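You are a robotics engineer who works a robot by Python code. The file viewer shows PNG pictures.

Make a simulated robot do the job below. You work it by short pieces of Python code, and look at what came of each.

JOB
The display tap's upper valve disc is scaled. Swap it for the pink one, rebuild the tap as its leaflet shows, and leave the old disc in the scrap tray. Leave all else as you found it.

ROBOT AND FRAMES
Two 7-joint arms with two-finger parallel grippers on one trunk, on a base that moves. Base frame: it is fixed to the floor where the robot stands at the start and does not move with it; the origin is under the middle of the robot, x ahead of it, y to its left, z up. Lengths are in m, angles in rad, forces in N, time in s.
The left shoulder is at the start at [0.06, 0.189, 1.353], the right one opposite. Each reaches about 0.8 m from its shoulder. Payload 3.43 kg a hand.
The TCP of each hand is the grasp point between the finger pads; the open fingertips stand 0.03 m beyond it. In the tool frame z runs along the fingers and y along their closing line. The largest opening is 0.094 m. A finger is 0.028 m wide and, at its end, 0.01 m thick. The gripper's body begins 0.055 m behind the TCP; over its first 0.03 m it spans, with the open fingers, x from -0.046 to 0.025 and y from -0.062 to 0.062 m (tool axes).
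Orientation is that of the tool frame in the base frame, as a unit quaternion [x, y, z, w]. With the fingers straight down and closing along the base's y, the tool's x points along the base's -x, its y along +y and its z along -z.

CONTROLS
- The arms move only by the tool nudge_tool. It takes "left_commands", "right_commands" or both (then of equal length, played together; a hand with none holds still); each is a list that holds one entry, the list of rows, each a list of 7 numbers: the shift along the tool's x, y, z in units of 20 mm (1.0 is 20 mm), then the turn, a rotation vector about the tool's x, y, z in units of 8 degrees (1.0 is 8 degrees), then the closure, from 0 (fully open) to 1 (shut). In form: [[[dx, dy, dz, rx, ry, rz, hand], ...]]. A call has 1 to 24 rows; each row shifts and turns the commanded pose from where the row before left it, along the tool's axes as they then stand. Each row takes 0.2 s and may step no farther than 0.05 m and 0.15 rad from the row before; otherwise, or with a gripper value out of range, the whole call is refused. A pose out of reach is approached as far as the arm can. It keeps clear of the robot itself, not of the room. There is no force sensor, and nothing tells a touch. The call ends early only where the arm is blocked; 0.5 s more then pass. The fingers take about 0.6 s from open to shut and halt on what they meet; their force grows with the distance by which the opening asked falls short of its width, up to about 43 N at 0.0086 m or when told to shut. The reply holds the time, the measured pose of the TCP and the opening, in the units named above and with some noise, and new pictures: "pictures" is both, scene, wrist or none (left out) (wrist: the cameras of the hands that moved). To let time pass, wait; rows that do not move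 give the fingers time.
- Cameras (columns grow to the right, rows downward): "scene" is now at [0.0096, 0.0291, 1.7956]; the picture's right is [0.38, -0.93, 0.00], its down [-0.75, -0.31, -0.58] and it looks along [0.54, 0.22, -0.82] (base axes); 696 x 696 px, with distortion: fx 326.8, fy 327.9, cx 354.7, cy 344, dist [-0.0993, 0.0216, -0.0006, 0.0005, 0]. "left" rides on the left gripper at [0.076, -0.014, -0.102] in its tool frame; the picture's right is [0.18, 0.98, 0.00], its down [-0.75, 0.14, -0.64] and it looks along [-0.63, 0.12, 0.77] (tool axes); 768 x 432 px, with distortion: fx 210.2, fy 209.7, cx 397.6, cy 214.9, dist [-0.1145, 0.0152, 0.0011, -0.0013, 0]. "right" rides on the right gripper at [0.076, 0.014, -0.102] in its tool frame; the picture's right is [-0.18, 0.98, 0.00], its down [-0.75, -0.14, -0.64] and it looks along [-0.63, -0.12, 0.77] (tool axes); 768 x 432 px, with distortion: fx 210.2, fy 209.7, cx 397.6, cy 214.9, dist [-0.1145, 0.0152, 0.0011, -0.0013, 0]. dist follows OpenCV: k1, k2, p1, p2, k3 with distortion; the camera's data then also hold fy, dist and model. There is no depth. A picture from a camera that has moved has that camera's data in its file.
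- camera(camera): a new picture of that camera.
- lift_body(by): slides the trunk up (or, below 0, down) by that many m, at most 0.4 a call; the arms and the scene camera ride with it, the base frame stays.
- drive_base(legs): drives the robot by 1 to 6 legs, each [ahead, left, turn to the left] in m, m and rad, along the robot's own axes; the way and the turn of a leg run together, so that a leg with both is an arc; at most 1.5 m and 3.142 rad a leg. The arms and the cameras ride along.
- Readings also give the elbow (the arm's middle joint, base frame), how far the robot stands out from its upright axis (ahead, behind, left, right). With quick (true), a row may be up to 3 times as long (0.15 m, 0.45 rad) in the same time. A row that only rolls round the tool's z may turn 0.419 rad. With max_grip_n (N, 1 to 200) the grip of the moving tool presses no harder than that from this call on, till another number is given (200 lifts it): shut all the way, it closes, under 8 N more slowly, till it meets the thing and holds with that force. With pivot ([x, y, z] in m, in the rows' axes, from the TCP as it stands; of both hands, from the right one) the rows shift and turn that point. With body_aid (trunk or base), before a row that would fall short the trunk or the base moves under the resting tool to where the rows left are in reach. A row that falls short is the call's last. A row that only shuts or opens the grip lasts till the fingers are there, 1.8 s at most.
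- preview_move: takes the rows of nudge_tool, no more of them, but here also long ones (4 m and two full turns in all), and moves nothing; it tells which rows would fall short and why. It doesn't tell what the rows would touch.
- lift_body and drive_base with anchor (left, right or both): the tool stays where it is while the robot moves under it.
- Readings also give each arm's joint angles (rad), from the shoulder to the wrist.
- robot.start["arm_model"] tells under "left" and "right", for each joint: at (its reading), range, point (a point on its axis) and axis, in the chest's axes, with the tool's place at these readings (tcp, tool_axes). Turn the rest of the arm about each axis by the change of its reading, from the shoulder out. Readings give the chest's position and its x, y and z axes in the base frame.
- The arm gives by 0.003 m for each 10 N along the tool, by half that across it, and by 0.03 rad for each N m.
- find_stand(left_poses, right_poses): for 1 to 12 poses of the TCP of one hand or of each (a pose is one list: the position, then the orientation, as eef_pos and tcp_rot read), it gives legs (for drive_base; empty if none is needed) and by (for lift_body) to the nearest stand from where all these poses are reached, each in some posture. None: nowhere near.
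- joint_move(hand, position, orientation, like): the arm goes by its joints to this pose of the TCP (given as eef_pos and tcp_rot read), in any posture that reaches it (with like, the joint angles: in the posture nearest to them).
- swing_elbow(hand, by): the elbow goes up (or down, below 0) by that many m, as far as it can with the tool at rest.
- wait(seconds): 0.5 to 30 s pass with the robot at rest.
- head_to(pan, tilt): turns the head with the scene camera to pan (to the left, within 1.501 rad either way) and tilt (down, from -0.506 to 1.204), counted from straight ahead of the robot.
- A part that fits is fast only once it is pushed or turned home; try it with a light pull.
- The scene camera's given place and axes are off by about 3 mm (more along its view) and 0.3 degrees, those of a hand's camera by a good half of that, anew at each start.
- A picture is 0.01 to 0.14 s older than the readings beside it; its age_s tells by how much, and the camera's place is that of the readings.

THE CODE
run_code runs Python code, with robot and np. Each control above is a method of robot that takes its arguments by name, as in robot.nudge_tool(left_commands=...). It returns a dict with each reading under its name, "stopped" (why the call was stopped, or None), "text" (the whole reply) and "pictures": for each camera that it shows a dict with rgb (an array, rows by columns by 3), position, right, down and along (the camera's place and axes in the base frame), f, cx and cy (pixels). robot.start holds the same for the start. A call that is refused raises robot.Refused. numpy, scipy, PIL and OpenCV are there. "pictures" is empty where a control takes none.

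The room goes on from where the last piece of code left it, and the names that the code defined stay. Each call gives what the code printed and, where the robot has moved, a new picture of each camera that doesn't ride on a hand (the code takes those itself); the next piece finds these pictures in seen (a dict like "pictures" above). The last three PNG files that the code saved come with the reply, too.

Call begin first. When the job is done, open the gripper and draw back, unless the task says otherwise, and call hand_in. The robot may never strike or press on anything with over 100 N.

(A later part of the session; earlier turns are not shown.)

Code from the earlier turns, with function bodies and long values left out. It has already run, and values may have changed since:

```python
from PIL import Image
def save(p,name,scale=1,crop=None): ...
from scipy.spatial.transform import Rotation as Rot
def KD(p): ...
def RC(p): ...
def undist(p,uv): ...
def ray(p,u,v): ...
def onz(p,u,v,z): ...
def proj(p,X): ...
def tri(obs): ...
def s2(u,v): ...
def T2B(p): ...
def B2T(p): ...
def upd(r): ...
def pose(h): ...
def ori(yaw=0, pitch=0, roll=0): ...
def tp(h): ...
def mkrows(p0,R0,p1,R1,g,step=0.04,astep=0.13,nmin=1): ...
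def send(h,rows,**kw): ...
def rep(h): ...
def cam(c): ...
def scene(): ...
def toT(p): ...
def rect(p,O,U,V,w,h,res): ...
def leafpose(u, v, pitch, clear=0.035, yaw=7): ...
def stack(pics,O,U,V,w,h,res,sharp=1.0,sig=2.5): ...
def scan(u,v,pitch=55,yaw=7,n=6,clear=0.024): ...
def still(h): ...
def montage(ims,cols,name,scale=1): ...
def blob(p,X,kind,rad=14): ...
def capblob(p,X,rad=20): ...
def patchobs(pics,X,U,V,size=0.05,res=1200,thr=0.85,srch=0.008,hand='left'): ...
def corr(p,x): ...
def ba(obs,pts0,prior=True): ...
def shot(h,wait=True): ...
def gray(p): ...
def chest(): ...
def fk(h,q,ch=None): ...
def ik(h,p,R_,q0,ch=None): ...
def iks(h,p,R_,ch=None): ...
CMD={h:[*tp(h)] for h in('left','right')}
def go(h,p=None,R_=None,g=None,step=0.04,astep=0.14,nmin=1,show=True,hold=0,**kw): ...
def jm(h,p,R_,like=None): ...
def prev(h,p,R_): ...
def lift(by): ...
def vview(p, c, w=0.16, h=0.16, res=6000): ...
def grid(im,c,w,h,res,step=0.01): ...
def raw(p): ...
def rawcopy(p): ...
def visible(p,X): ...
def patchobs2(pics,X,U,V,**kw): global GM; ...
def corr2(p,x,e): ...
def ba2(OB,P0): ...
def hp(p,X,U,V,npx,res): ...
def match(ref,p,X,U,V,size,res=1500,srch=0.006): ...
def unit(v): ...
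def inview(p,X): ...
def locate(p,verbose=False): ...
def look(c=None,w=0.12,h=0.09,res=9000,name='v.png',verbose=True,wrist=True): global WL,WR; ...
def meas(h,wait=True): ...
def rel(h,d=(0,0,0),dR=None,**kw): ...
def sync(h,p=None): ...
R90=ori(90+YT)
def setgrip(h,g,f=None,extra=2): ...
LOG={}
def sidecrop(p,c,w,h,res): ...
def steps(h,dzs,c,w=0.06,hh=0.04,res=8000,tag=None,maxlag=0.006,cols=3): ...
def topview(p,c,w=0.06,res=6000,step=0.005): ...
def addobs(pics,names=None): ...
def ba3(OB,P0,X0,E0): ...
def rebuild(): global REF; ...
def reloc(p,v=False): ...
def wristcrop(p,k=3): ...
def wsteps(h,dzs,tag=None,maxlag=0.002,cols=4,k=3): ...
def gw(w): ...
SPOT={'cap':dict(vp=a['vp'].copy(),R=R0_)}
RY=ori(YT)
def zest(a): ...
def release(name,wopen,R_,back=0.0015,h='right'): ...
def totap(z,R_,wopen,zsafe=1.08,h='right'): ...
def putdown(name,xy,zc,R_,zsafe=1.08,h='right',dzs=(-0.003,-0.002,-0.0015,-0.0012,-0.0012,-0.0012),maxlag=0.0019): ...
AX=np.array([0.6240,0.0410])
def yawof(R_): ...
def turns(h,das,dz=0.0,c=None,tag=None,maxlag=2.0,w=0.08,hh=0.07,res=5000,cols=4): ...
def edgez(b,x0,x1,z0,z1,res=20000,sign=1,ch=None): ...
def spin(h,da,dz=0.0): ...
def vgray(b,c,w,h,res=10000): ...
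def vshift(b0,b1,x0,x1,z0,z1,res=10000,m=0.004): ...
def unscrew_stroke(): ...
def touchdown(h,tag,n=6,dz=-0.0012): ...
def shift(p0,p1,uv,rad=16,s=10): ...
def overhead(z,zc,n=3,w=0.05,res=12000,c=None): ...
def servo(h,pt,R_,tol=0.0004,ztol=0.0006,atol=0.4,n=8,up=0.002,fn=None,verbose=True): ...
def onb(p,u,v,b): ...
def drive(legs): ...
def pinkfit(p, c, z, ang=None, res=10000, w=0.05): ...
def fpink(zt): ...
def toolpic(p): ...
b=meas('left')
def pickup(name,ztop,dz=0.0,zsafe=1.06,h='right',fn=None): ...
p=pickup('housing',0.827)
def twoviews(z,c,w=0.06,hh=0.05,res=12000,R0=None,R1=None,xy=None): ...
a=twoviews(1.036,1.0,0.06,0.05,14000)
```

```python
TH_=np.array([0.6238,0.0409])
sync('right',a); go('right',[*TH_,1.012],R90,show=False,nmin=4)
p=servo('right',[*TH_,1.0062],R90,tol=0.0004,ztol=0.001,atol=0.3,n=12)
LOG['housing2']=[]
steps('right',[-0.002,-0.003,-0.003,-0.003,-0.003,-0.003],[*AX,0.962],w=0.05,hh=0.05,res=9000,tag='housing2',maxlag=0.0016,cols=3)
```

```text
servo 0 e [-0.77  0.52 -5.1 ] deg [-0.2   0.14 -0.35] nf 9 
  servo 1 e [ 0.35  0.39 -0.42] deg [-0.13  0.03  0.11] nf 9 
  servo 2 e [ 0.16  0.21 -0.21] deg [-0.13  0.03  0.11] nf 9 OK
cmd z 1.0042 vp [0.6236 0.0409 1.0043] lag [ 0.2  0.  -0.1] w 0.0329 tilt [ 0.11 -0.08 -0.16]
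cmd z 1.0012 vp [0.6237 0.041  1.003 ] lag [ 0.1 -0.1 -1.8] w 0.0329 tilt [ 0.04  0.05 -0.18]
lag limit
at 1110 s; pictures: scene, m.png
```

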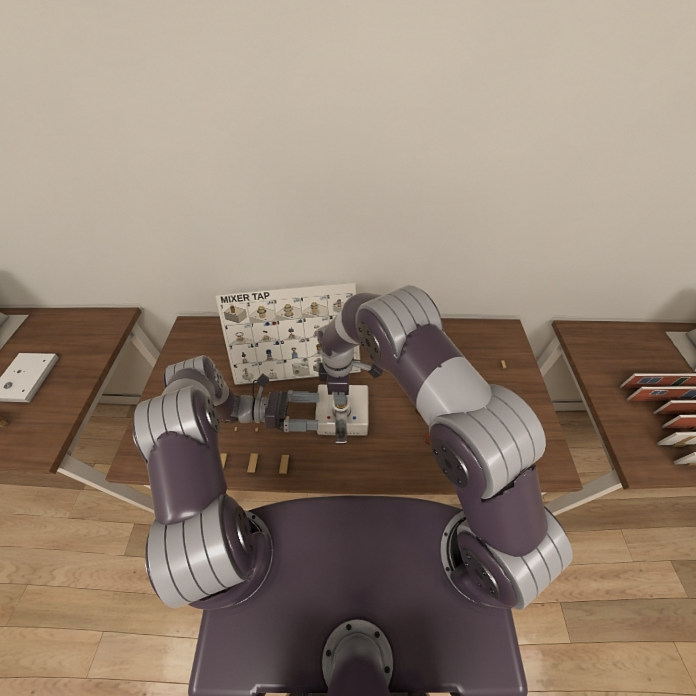

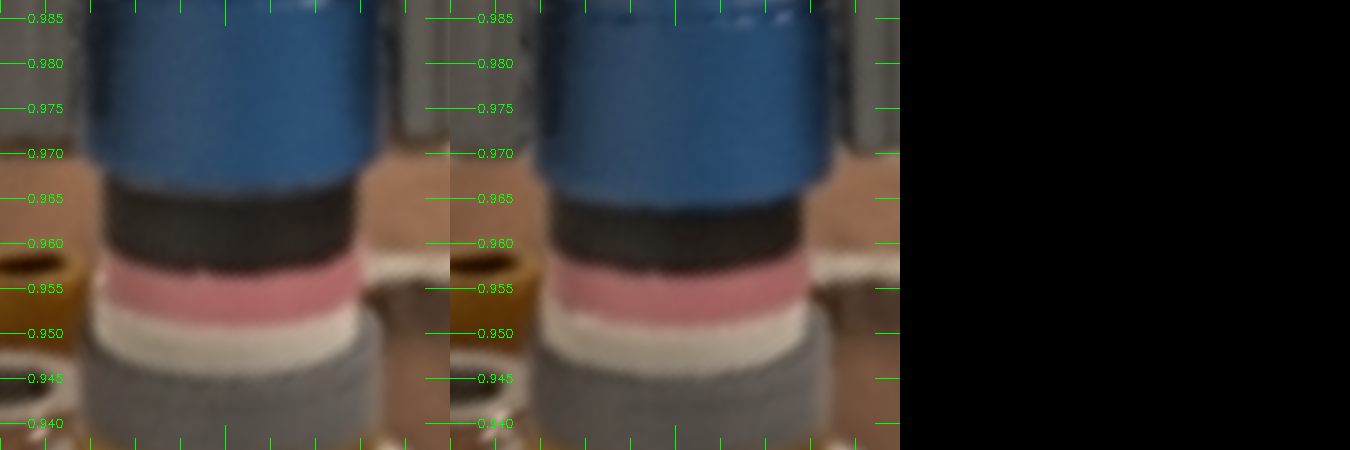

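```python
a=LOG['housing2'][-1][0]
ex=[x[0] for x in LOG['housing'] if 1.0<x[0]['vp'][2]<1.006]; print([e['vp'] for e in ex])
rel('right',(0.0007,0,0.003),nmin=2); a2=meas('right'); b2=meas('left',False); print(a2['vp'])
def big(p): return np.array(Image.fromarray(p['rgb'][130:230,345:445]).resize((600,600),Image.LANCZOS))
montage([big(ex[-1]),big(a),big(a2)],3,'m.png')
save(sidecrop(b2,[*AX,0.962],0.05,0.04,16000),'v.png')
```

```text
[array([0.6237, 0.0404, 1.001 ]), array([0.6241, 0.0405, 1.0041])]
[0.6246 0.041  1.0046]
at 1111 s; pictures: scene, m.png, v.png
```

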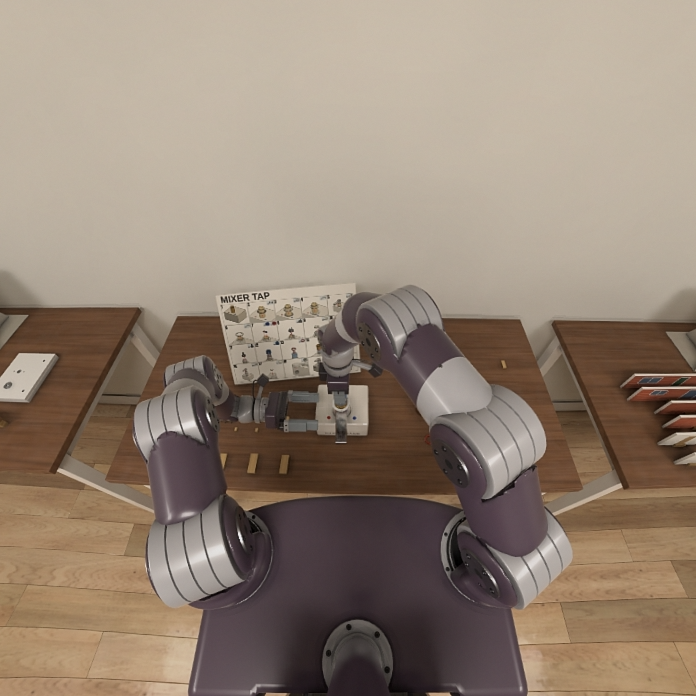

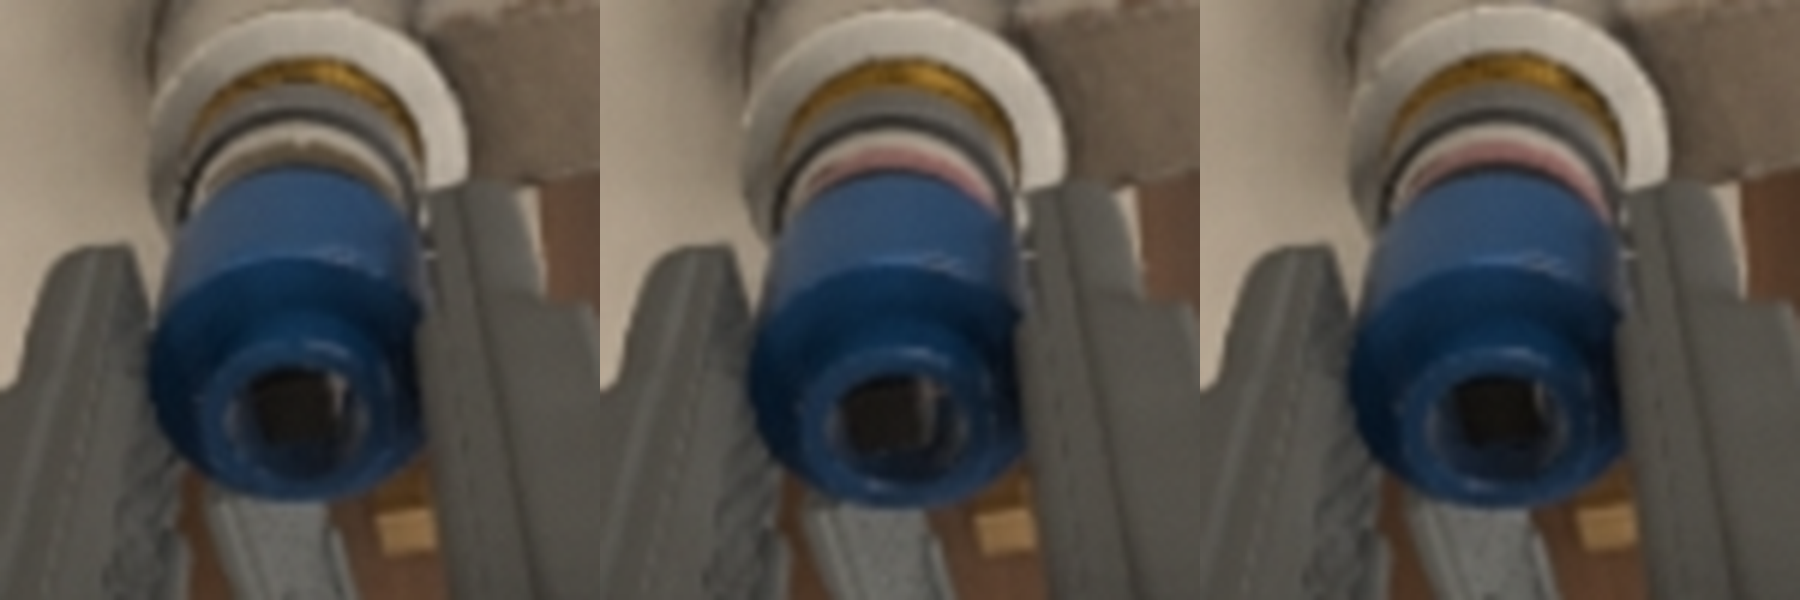

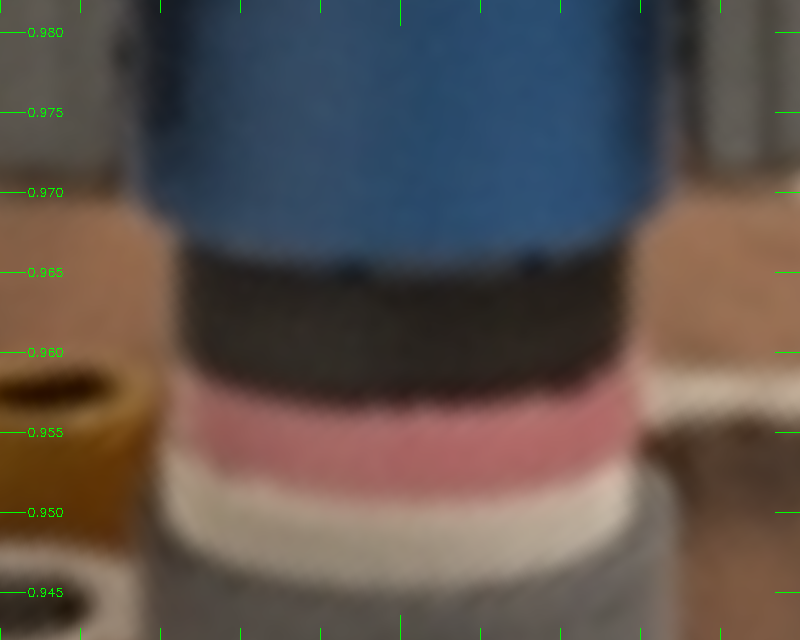

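```python
TH_=np.array([0.6243,0.0402])
p=servo('right',[*TH_,1.0048],R90,tol=0.00035,ztol=0.001,atol=0.3,n=12)
steps('right',[-0.0025,-0.0025,-0.003,-0.003,-0.003,-0.003],[*AX,0.958],w=0.05,hh=0.05,res=9000,tag='housing2',maxlag=0.0016,cols=3)
```

```text
servo 0 e [-0.28 -0.85  0.14] deg [-0.06 -0.08  0.17] nf 9 
  servo 1 e [ 0.06 -0.84  0.35] deg [-0.06 -0.08  0.17] nf 9 
  servo 2 e [-0.14 -0.86  0.57] deg [-0.06 -0.08  0.17] nf 9 
  servo 3 e [-0.12 -0.26 -0.33] deg [ 0.26 -0.13 -0.15] nf 9 OK
cmd z 1.0023 vp [0.6245 0.0405 1.0022] lag [-0.2 -0.3  0.1] w 0.0329 tilt [-0.26  0.09  0.14]
cmd z 0.9998 vp [0.6237 0.0403 1.    ] lag [ 0.6 -0.1 -0.2] w 0.0329 tilt [-0.22  0.13  0.17]
cmd z 0.9968 vp [0.6239 0.0393 0.9972] lag [ 0.4  0.9 -0.4] w 0.0329 tilt [-0.25  0.14  0.19]
cmd z 0.9938 vp [0.6239 0.0401 0.9945] lag [ 0.4  0.1 -0.7] w 0.0329 tilt [-0.16  0.02  0.14]
cmd z 0.9908 vp [0.6241 0.04   0.9942] lag [ 0.2  0.2 -3.4] w 0.0329 tilt [0.   0.02 0.11]
lag limit
at 1123 s; pictures: scene, m.png
```

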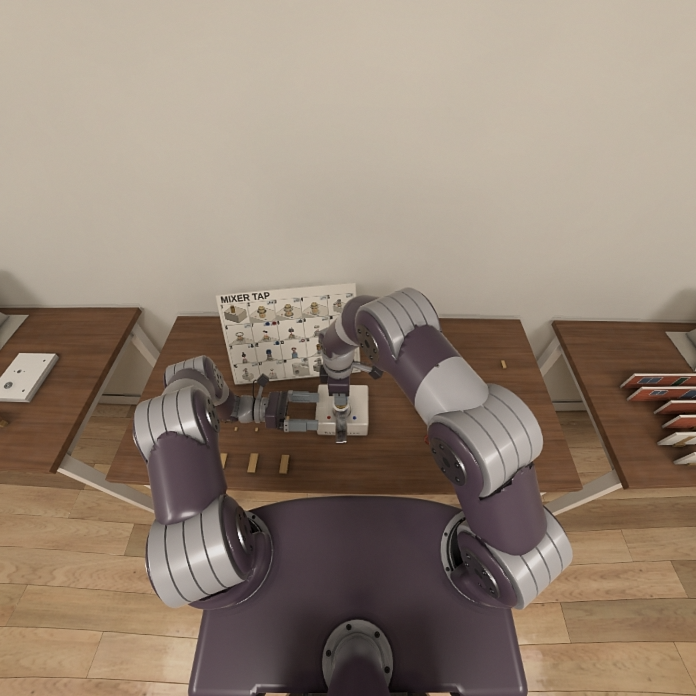

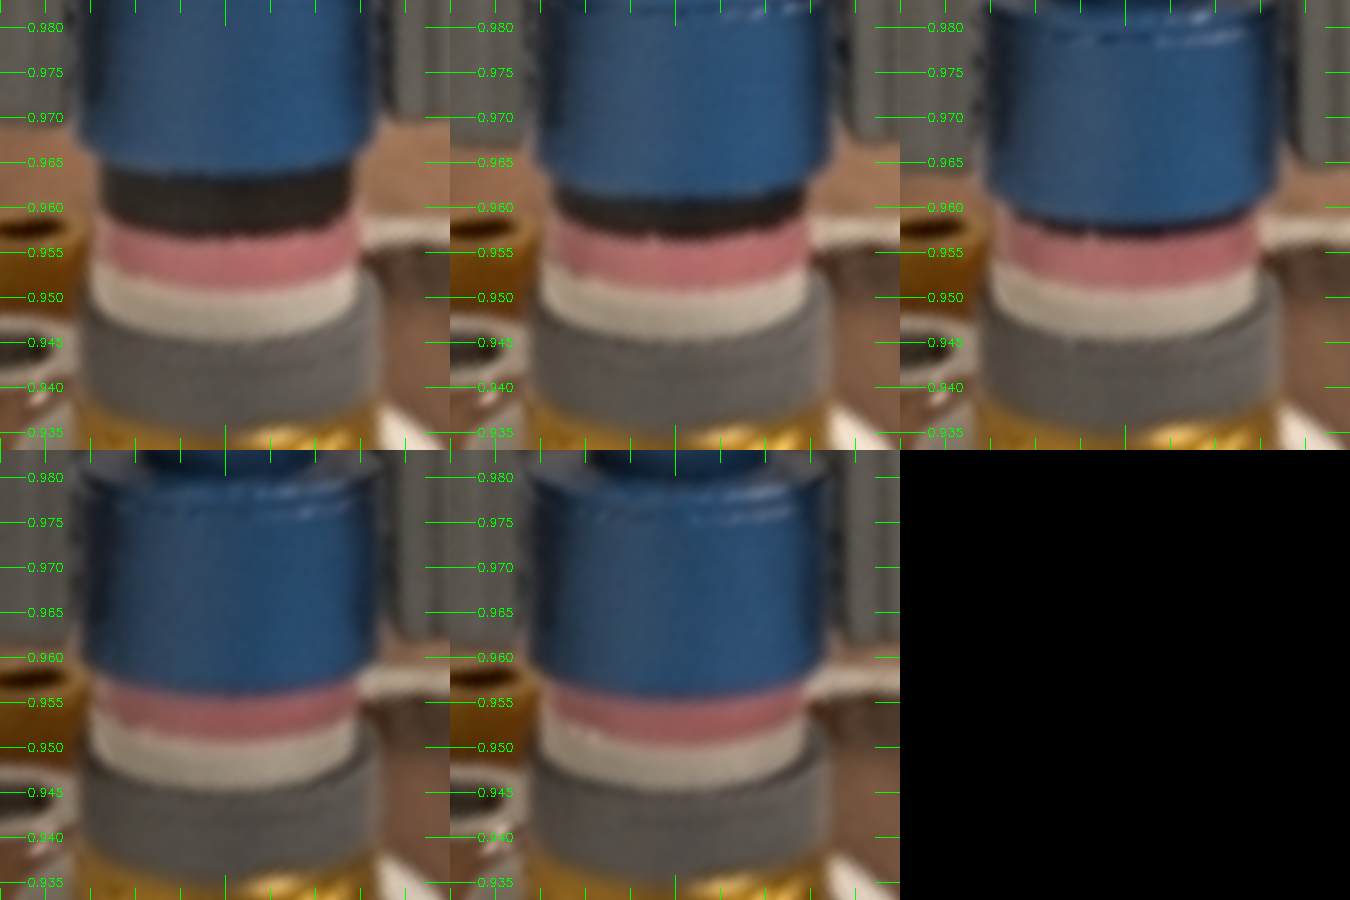

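```python
import inspect
rel('right',(0,0,0.003),nmin=2)
look([*AX,0.965],0.06,0.06,12000)
print(WR['nf'], np.degrees(Rot.from_matrix(WR['vR']@R90.T).as_rotvec()).round(2))
```

```text
['l30', 'l40', 'red'] off [ 0.85 -0.99  0.41 -0.02  0.12  0.17] sd [0.22 0.22 0.21] rms 0.074
['blue', 'l23', 'l30', 'l31', 'l32', 'l33', 'l40', 'l41', 'l42'] off [-0.54 -0.37  0.72 -0.1  -0.09  0.31] sd [0.2  0.17 0.2 ] rms 0.08600000000000001
right vp [0.6243 0.04   0.9947] read [0.6236 0.0401 0.9946] cmd [0.6243 0.0402 0.9938] w 0.0329
9 [-0.32  0.04  0.13]
at 1124 s; pictures: scene, v.png
```

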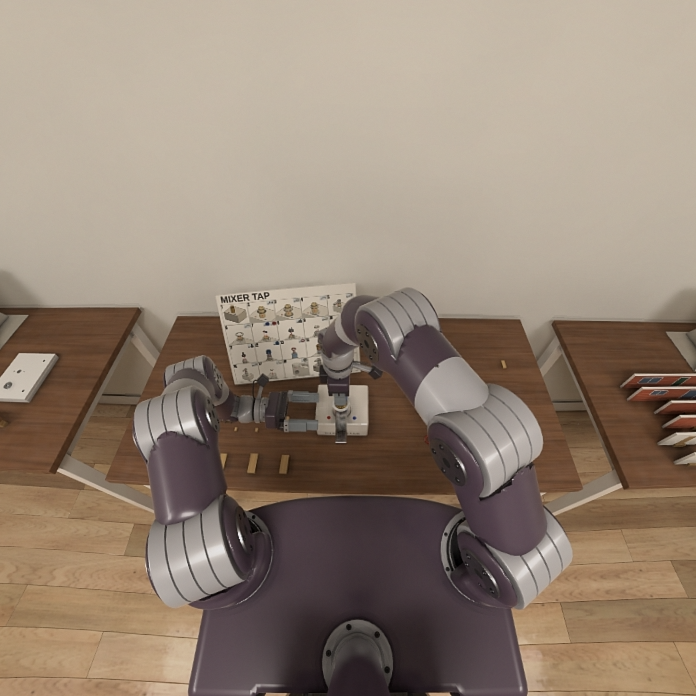

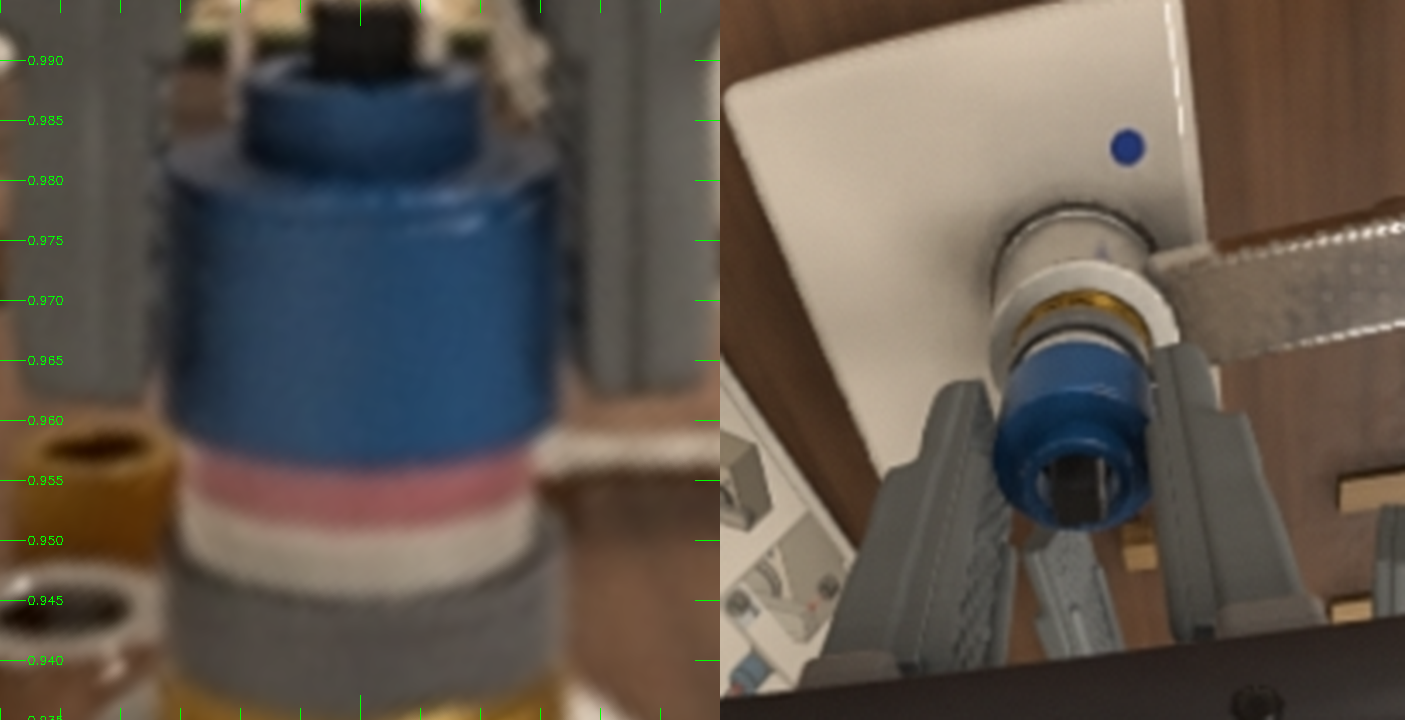

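```python
def probe(pts,z,drop):
    for x,y in pts:
        go('right',[x,y,z],R90,show=False,nmin=2); a=meas('right')
        print('cmd',round(x,4),round(y,4),'vp',a['vp'],'w',a['w'])
        if a['vp'][2]<drop: print('dropped'); return True
    return False
probe([(0.6250,0.0408),(0.6250,0.0416),(0.6243,0.0418),(0.6236,0.0412)],0.9925,0.9934)
look([*AX,0.965],0.06,0.06,12000)
```

```text
cmd 0.625 0.0408 vp [0.6245 0.0401 0.9944] w 0.0329
cmd 0.625 0.0416 vp [0.6247 0.0414 0.9942] w 0.0329
cmd 0.6243 0.0418 vp [0.6243 0.042  0.9943] w 0.0329
cmd 0.6236 0.0412 vp [0.6239 0.0408 0.9945] w 0.0329
['l30', 'l40', 'red'] off [ 0.85 -0.94  0.48 -0.02  0.13  0.19] sd [0.22 0.22 0.21] rms 0.07800000000000001
['blue', 'l23', 'l30', 'l31', 'l32', 'l33', 'l40', 'l41', 'l42'] off [ 0.57 -0.5  -0.01 -0.33 -0.26  0.68] sd [0.21 0.2  0.21] rms 0.10200000000000001
right vp [0.6237 0.0407 0.9945] read [0.6239 0.04   0.9932] cmd [0.6236 0.0412 0.9925] w 0.0329
at 1129 s; pictures: scene, v.png
```

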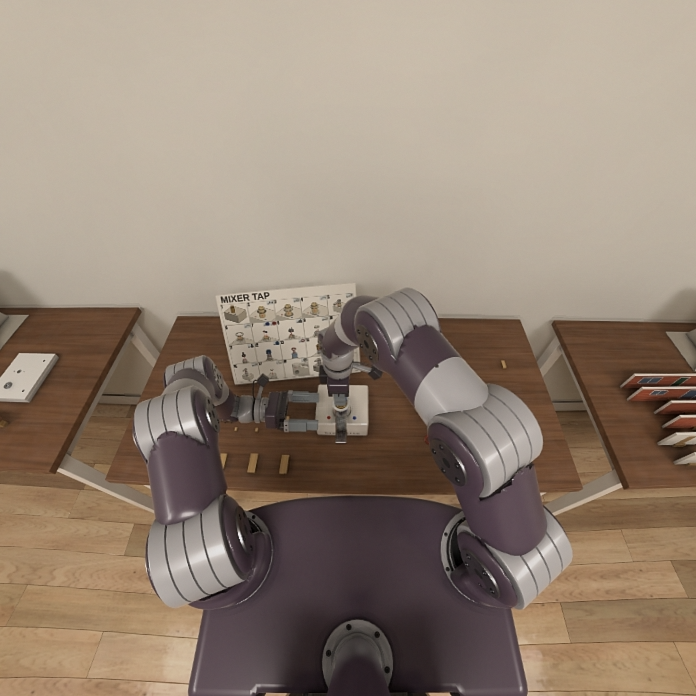

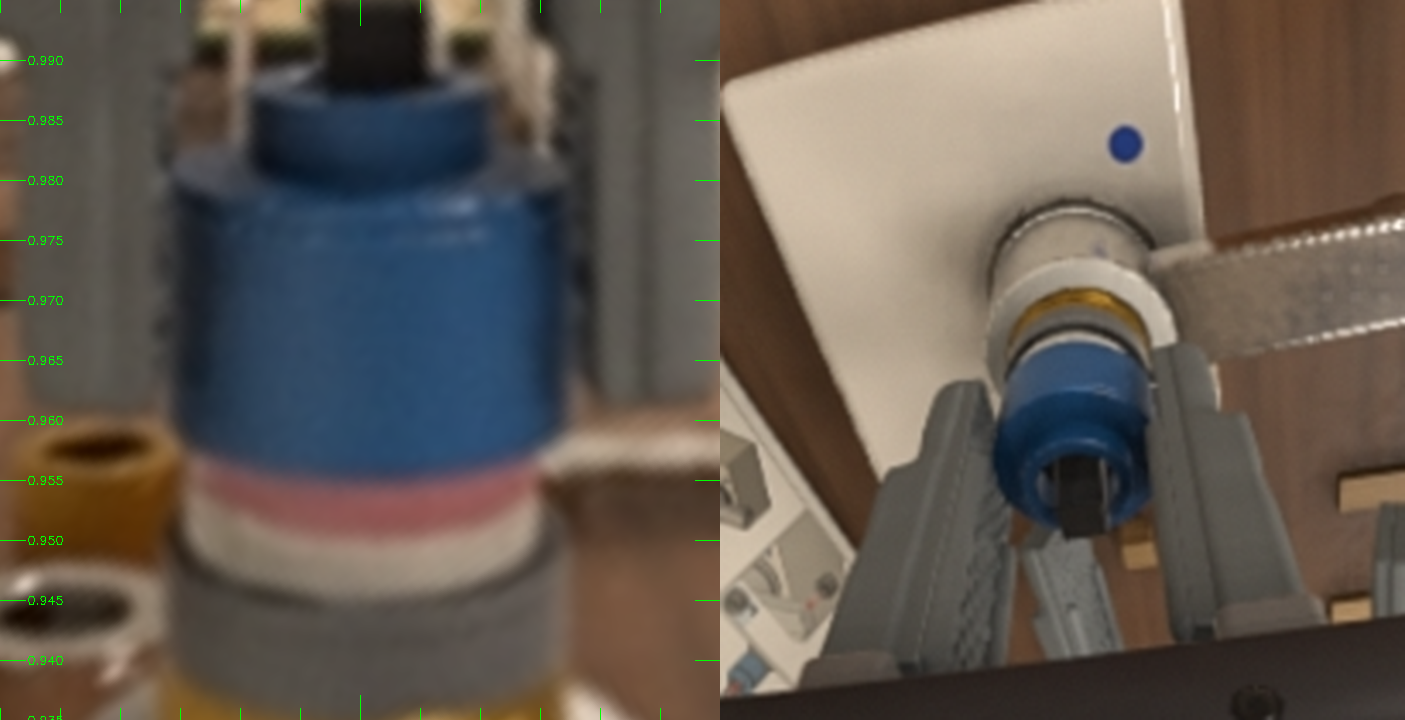

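```python
look([*AX,0.975],0.06,0.07,11000)
print([k for k in LOG.keys()])
for k in LOG:
    print(k,len(LOG[k]))
```

```text
['l30', 'l40', 'red'] off [ 0.84 -0.93  0.48 -0.02  0.13  0.18] sd [0.22 0.22 0.21] rms 0.07800000000000001
['blue', 'l23', 'l30', 'l31', 'l32', 'l33', 'l40', 'l41', 'l42'] off [ 0.53 -0.5  -0.02 -0.36 -0.26  0.71] sd [0.21 0.2  0.21] rms 0.1
right vp [0.6237 0.0407 0.9944] read [0.6238 0.0399 0.9932] cmd [0.6236 0.0412 0.9925] w 0.0329
['cap', 'capdown', 'levertop', 'lever', 'lever_down', 'shroudtop', 'shroud', 'shroud_down', 'nuttop', 'nut', 'nut_down', 'ringtop', 'ring', 'ring_down', 'housing', 'housing_down', 'stemtop', 'stem', 'stem_down', 'oldtop', 'old', 'pinstop', 'col', 'tray', 'pink', 'pinktop', 'stem2', 'housing2']
cap 7
capdown 4
levertop 2
lever 7
lever_down 5
shroudtop 23
shroud 8
shroud_down 5
nuttop 3
nut 85
nut_down 6
ringtop 23
ring 6
ring_down 5
housing 17
housing_down 4
stemtop 3
stem 7
stem_down 5
oldtop 3
old 7
pinstop 3
col 3
tray 8
pink 9
pinktop 3
stem2 7
housing2 7
at 1129 s; pictures: scene, v.png
```

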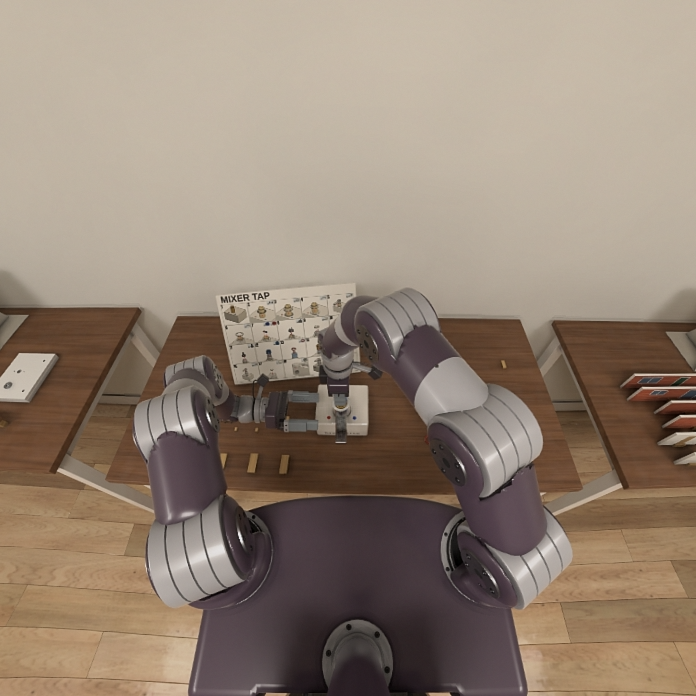

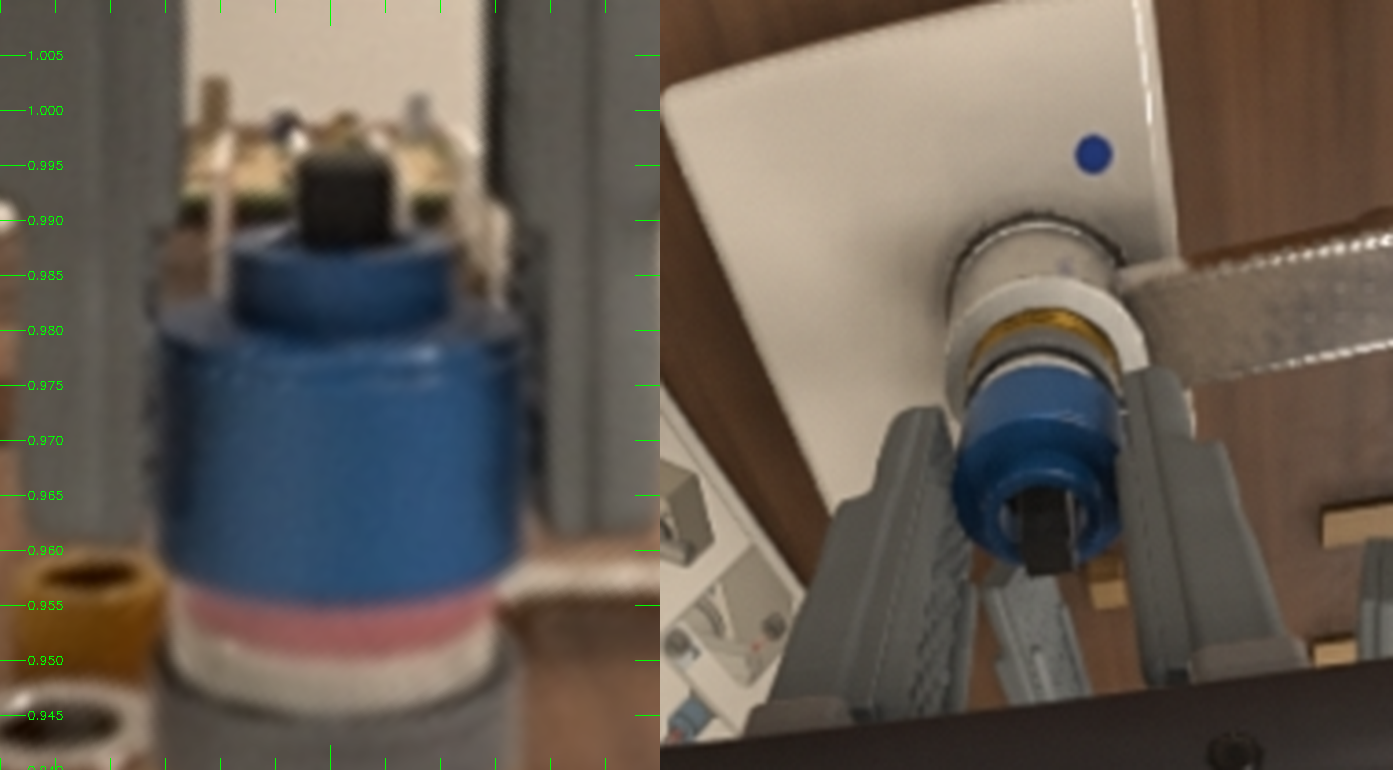

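```python
go('right',[0.6240,0.0402,0.9945],R90,show=False,nmin=2)
steps('right',[0.002,0.003,0.003,0.004],[*AX,0.972],w=0.055,hh=0.06,res=9000,tag='h3',cols=4)
montage([wristcrop(a,3) for a,b in LOG['h3']],4,'w.png')
```

```text
cmd z 0.9965 vp [0.6236 0.0399 0.997 ] lag [ 0.4  0.3 -0.5] w 0.0329 tilt [-0.21  0.14  0.18]
cmd z 0.9995 vp [0.6234 0.0403 0.9991] lag [ 0.6 -0.1  0.4] w 0.0329 tilt [-0.31  0.    0.09]
cmd z 1.0025 vp [0.6234 0.0391 1.0027] lag [ 0.6  1.1 -0.2] w 0.0329 tilt [-0.28  0.2   0.15]
cmd z 1.0065 vp [0.6232 0.0397 1.0065] lag [0.8 0.5 0. ] w 0.0329 tilt [-0.26  0.1   0.15]
at 1135 s; pictures: scene, m.png, w.png
```

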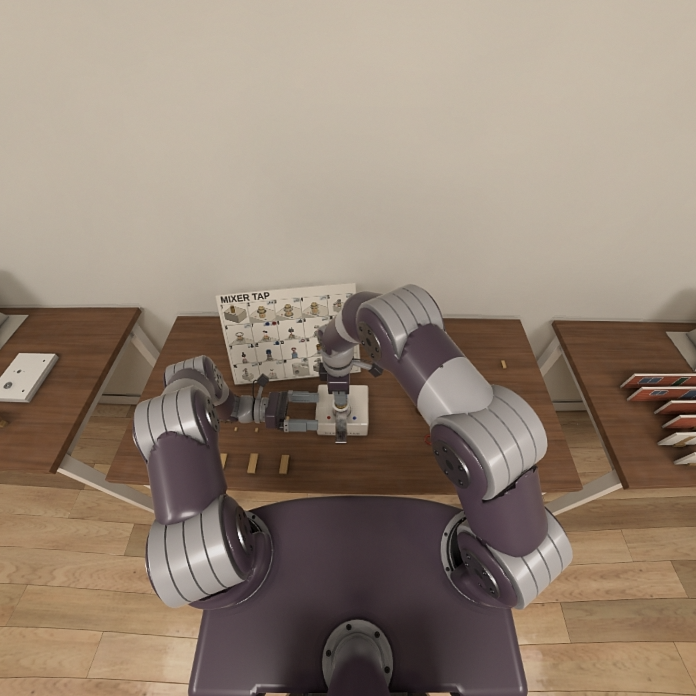

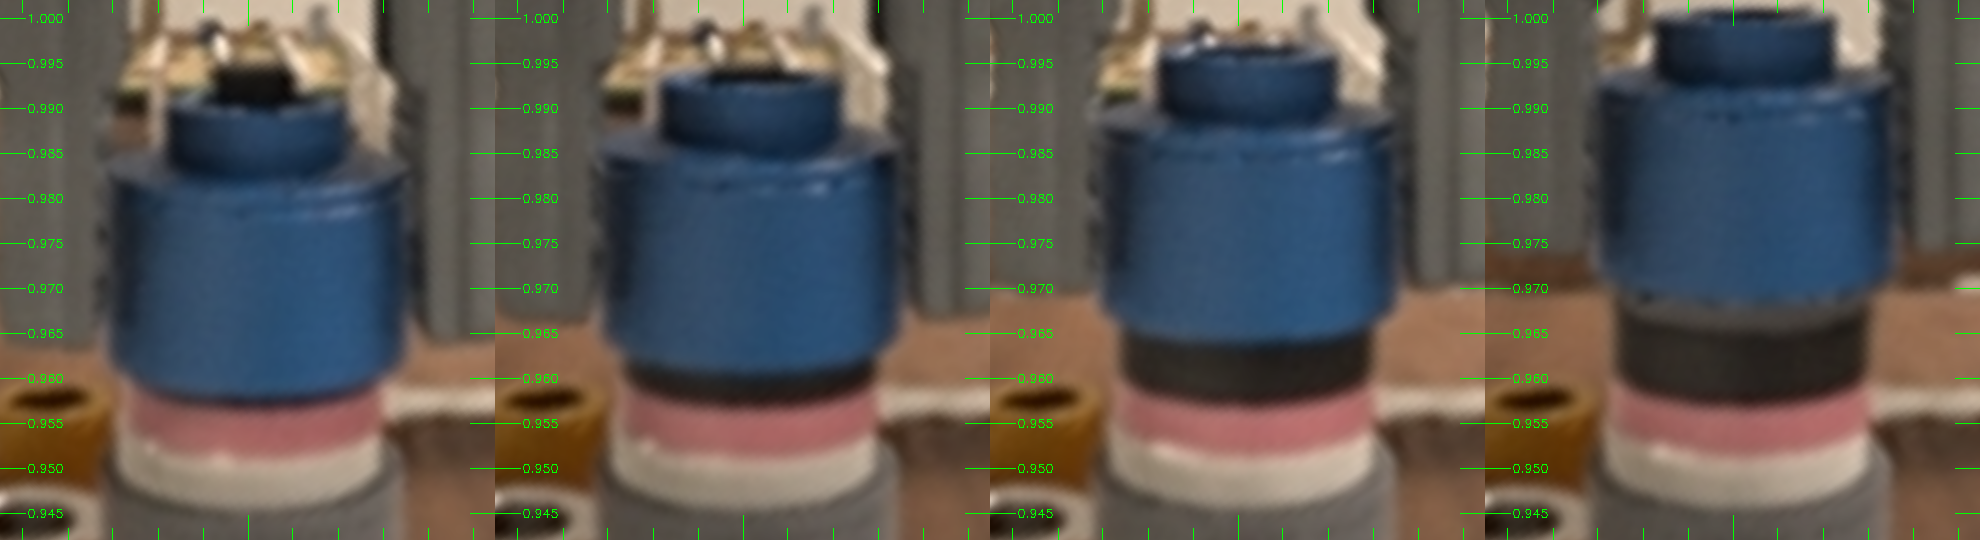

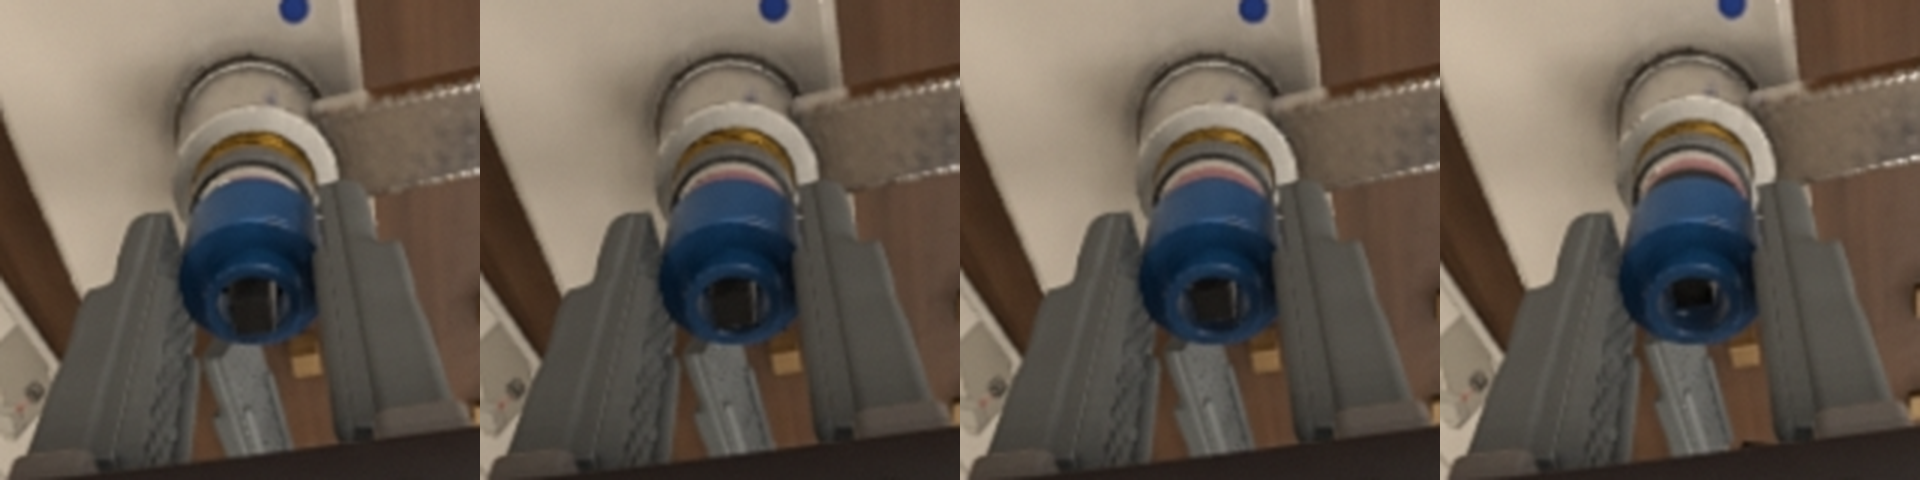

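```python
def peck(x,y,zup,zdn,drop,R_=None,tol=0.00025,tag='peck'):
    R_=R90 if R_ is None else R_
    h='right'
    go(h,[CMD[h][0][0],CMD[h][0][1],zup],R_,show=False,nmin=2)
    p=servo(h,[x,y,zup],R_,tol=tol,ztol=0.0008,n=6,verbose=False,up=0.0015)
    go(h,[x,y,zdn],R_,show=False,nmin=3); a=meas(h); b=meas('left',False); LOG.setdefault(tag,[]).append((a,b))
    print('aim',x,y,'-> vp',a['vp'],'w',a['w'],'DROP' if a['vp'][2]<drop else '')
    return a['vp'][2]<drop
go('right',[0.6238,0.0397,0.9975],R90,show=False,nmin=3); a=meas('right'); print(a['vp'])
for y in (0.0394,0.0399,0.0389,0.0404):
    if peck(0.6239,y,0.9972,0.9922,0.9934): break
montage([sidecrop(b,[*AX,0.972],0.055,0.06,9000) for a,b in LOG['peck']],4,'m.png')
```

```text
[0.6229 0.0388 0.997 ]
  servo 3 e [-0.13  0.08 -0.29] deg [-0.18 -0.15 -0.15] nf 9 OK
aim 0.6239 0.0394 -> vp [0.6242 0.0393 0.995 ] w 0.0329 
  servo 4 e [ 0.13 -0.03  0.23] deg [-0.07  0.23  0.35] nf 9 OK
aim 0.6239 0.0399 -> vp [0.6239 0.0398 0.995 ] w 0.0329 
  servo 1 e [0.19 0.11 0.06] deg [-0.08  0.19 -0.15] nf 9 OK
aim 0.6239 0.0389 -> vp [0.6237 0.0394 0.9945] w 0.0329 
  servo 5 e [-0.8   0.46 -0.93] deg [ 0.05 -0.23  0.12] nf 9 
aim 0.6239 0.0404 -> vp [0.6242 0.0402 0.9947] w 0.0329
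at 1165 s; pictures: scene, m.png
```

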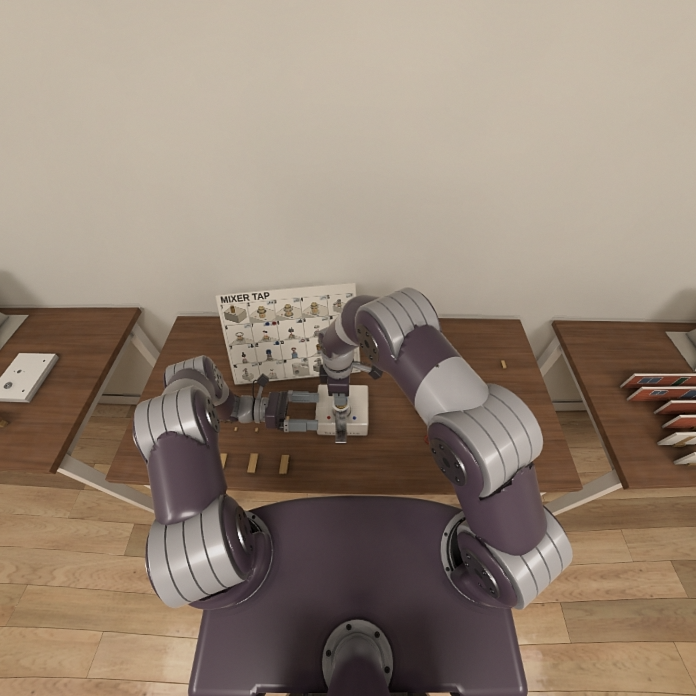

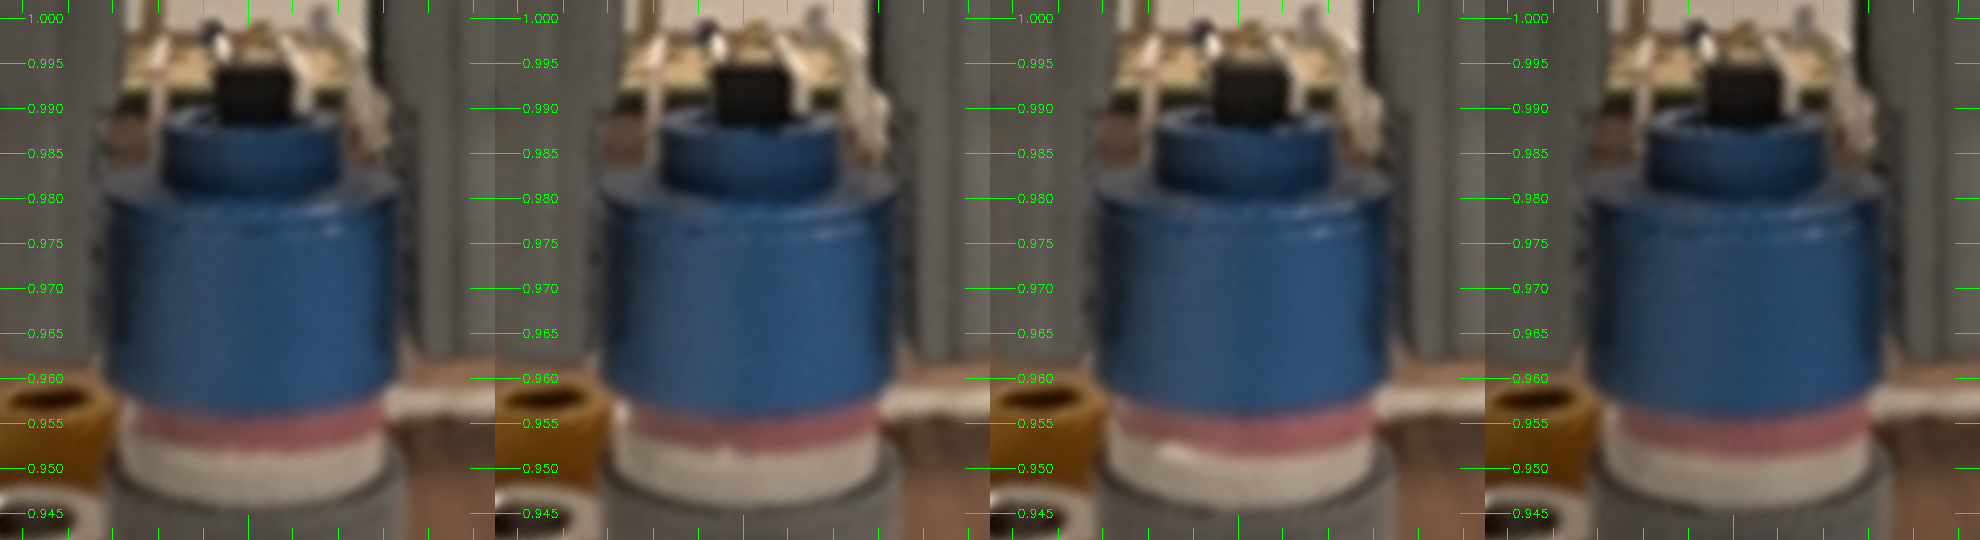

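```python
go('right',[0.6236,0.0400,1.001],R90,show=False,nmin=3); a=meas('right'); print(a['vp'])
bs=[meas('left',False) for i in range(4)]
ims=[vview(b,[*AX,0.96],0.045,0.03,30000)[0].astype(float) for b in bs]
im=np.mean(ims,0).astype(np.uint8)
save(grid(im,[*AX,0.96],0.045,0.03,30000,0.001),'v.png')
print(bs[0].keys())
```

```text
[0.6238 0.0396 1.0011]
dict_keys(['position', 'right', 'down', 'along', 'f', 'cx', 'cy', 'fy', 'dist', 'model', 'age_s', 'rgb', 'raw', 'tp', 'tR', 'hand', 'w', 'q', 'off', 'nf', 'sd', 'vR', 'vp'])
at 1166 s; pictures: scene, v.png
```

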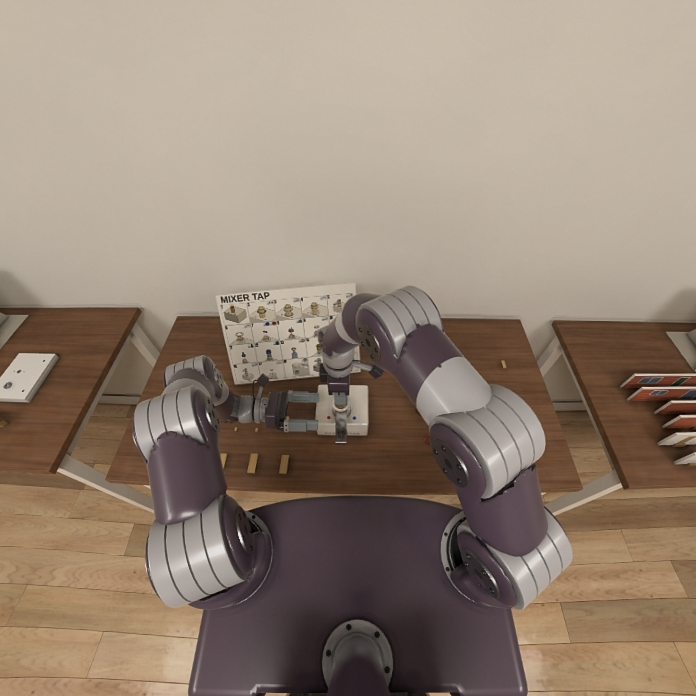

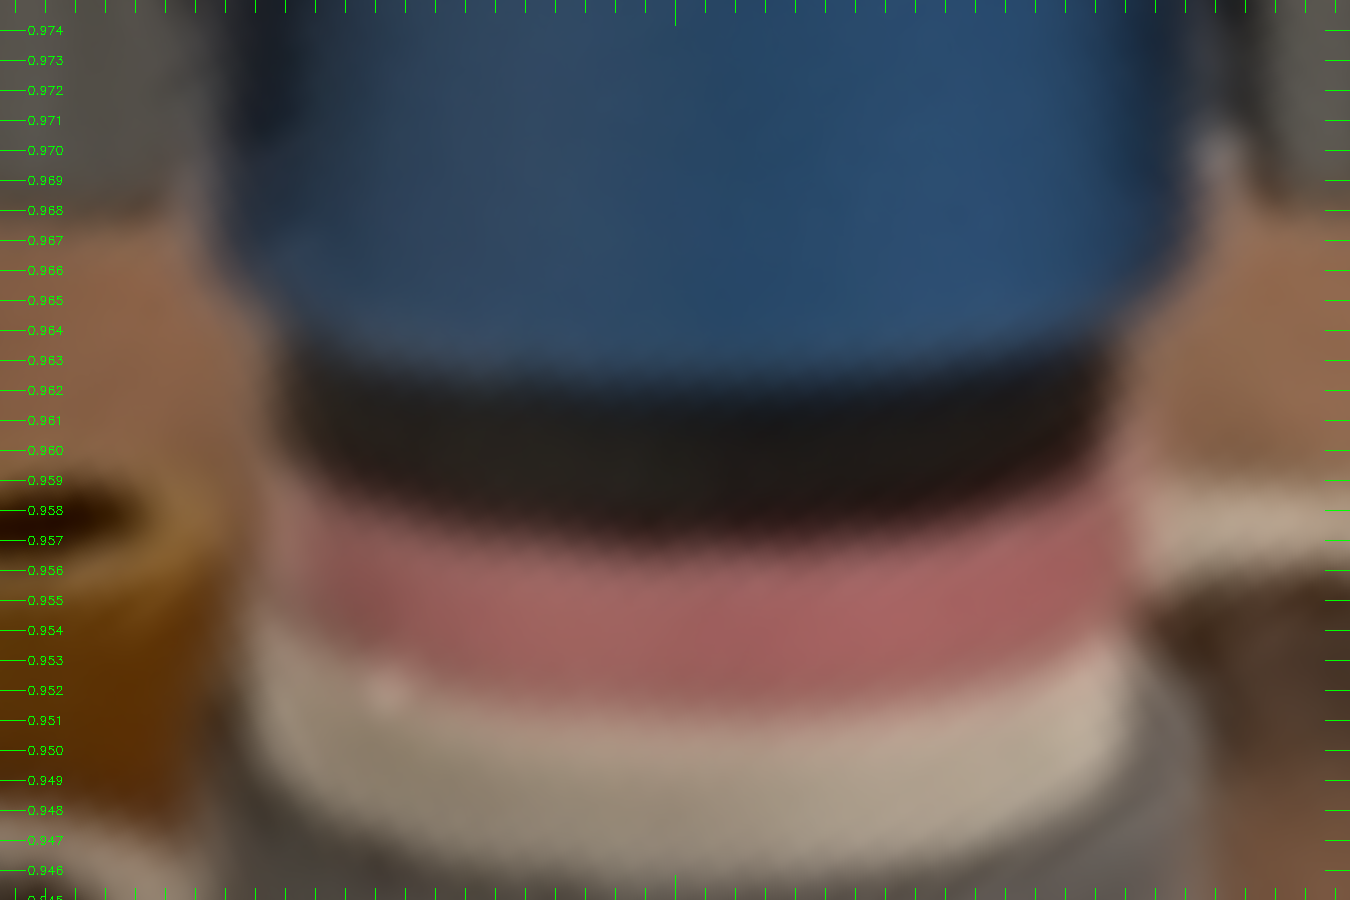

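```python
ims=[sidecrop(LOG['stem2'][i][1],[*AX,0.978],0.055,0.06,10000) for i in (0,-1)]+[sidecrop(LOG['housing'][-1][1],[*AX,0.978],0.055,0.06,10000),sidecrop(LOG['housing2'][0][1],[*AX,0.978],0.055,0.06,10000)]
montage(ims,4,'m.png')
ts=LOG['stemtop']
montage([topview(t if isinstance(t,dict) else t[0],[*AX,0.969],0.05,12000) for t in ts],3,'w.png')
for a,b in LOG['housing']+LOG['housing2']: print(a['vp'],a['w'])
```

```text
[0.6231 0.0406 0.9876] 0.0331
[0.6229 0.0417 0.988 ] 0.0331
[0.6229 0.0416 0.988 ] 0.0331
[0.623  0.0418 0.9902] 0.0331
[0.6232 0.0408 0.9905] 0.0331
[0.6234 0.0401 0.9906] 0.0331
[0.6234 0.04   0.9916] 0.0331
[0.624  0.0401 0.9898] 0.0331
[0.6241 0.0402 0.9876] 0.0331
[0.6242 0.0403 0.9873] 0.0331
[0.6244 0.0404 0.9872] 0.0331
[0.6234 0.0404 0.9966] 0.0324
[0.6237 0.0404 1.001 ] 0.0324
[0.6241 0.0405 1.0041] 0.0324
[0.6233 0.0405 1.0129] 0.0324
[0.6241 0.0406 1.0242] 0.0324
[0.6241 0.0408 1.0358] 0.0324
[0.6236 0.0409 1.0043] 0.0329
[0.6237 0.041  1.003 ] 0.0329
[0.6245 0.0405 1.0022] 0.0329
[0.6237 0.0403 1.    ] 0.0329
[0.6239 0.0393 0.9972] 0.0329
[0.6239 0.0401 0.9945] 0.0329
[0.6241 0.04   0.9942] 0.0329
at 1166 s; pictures: w.png
```

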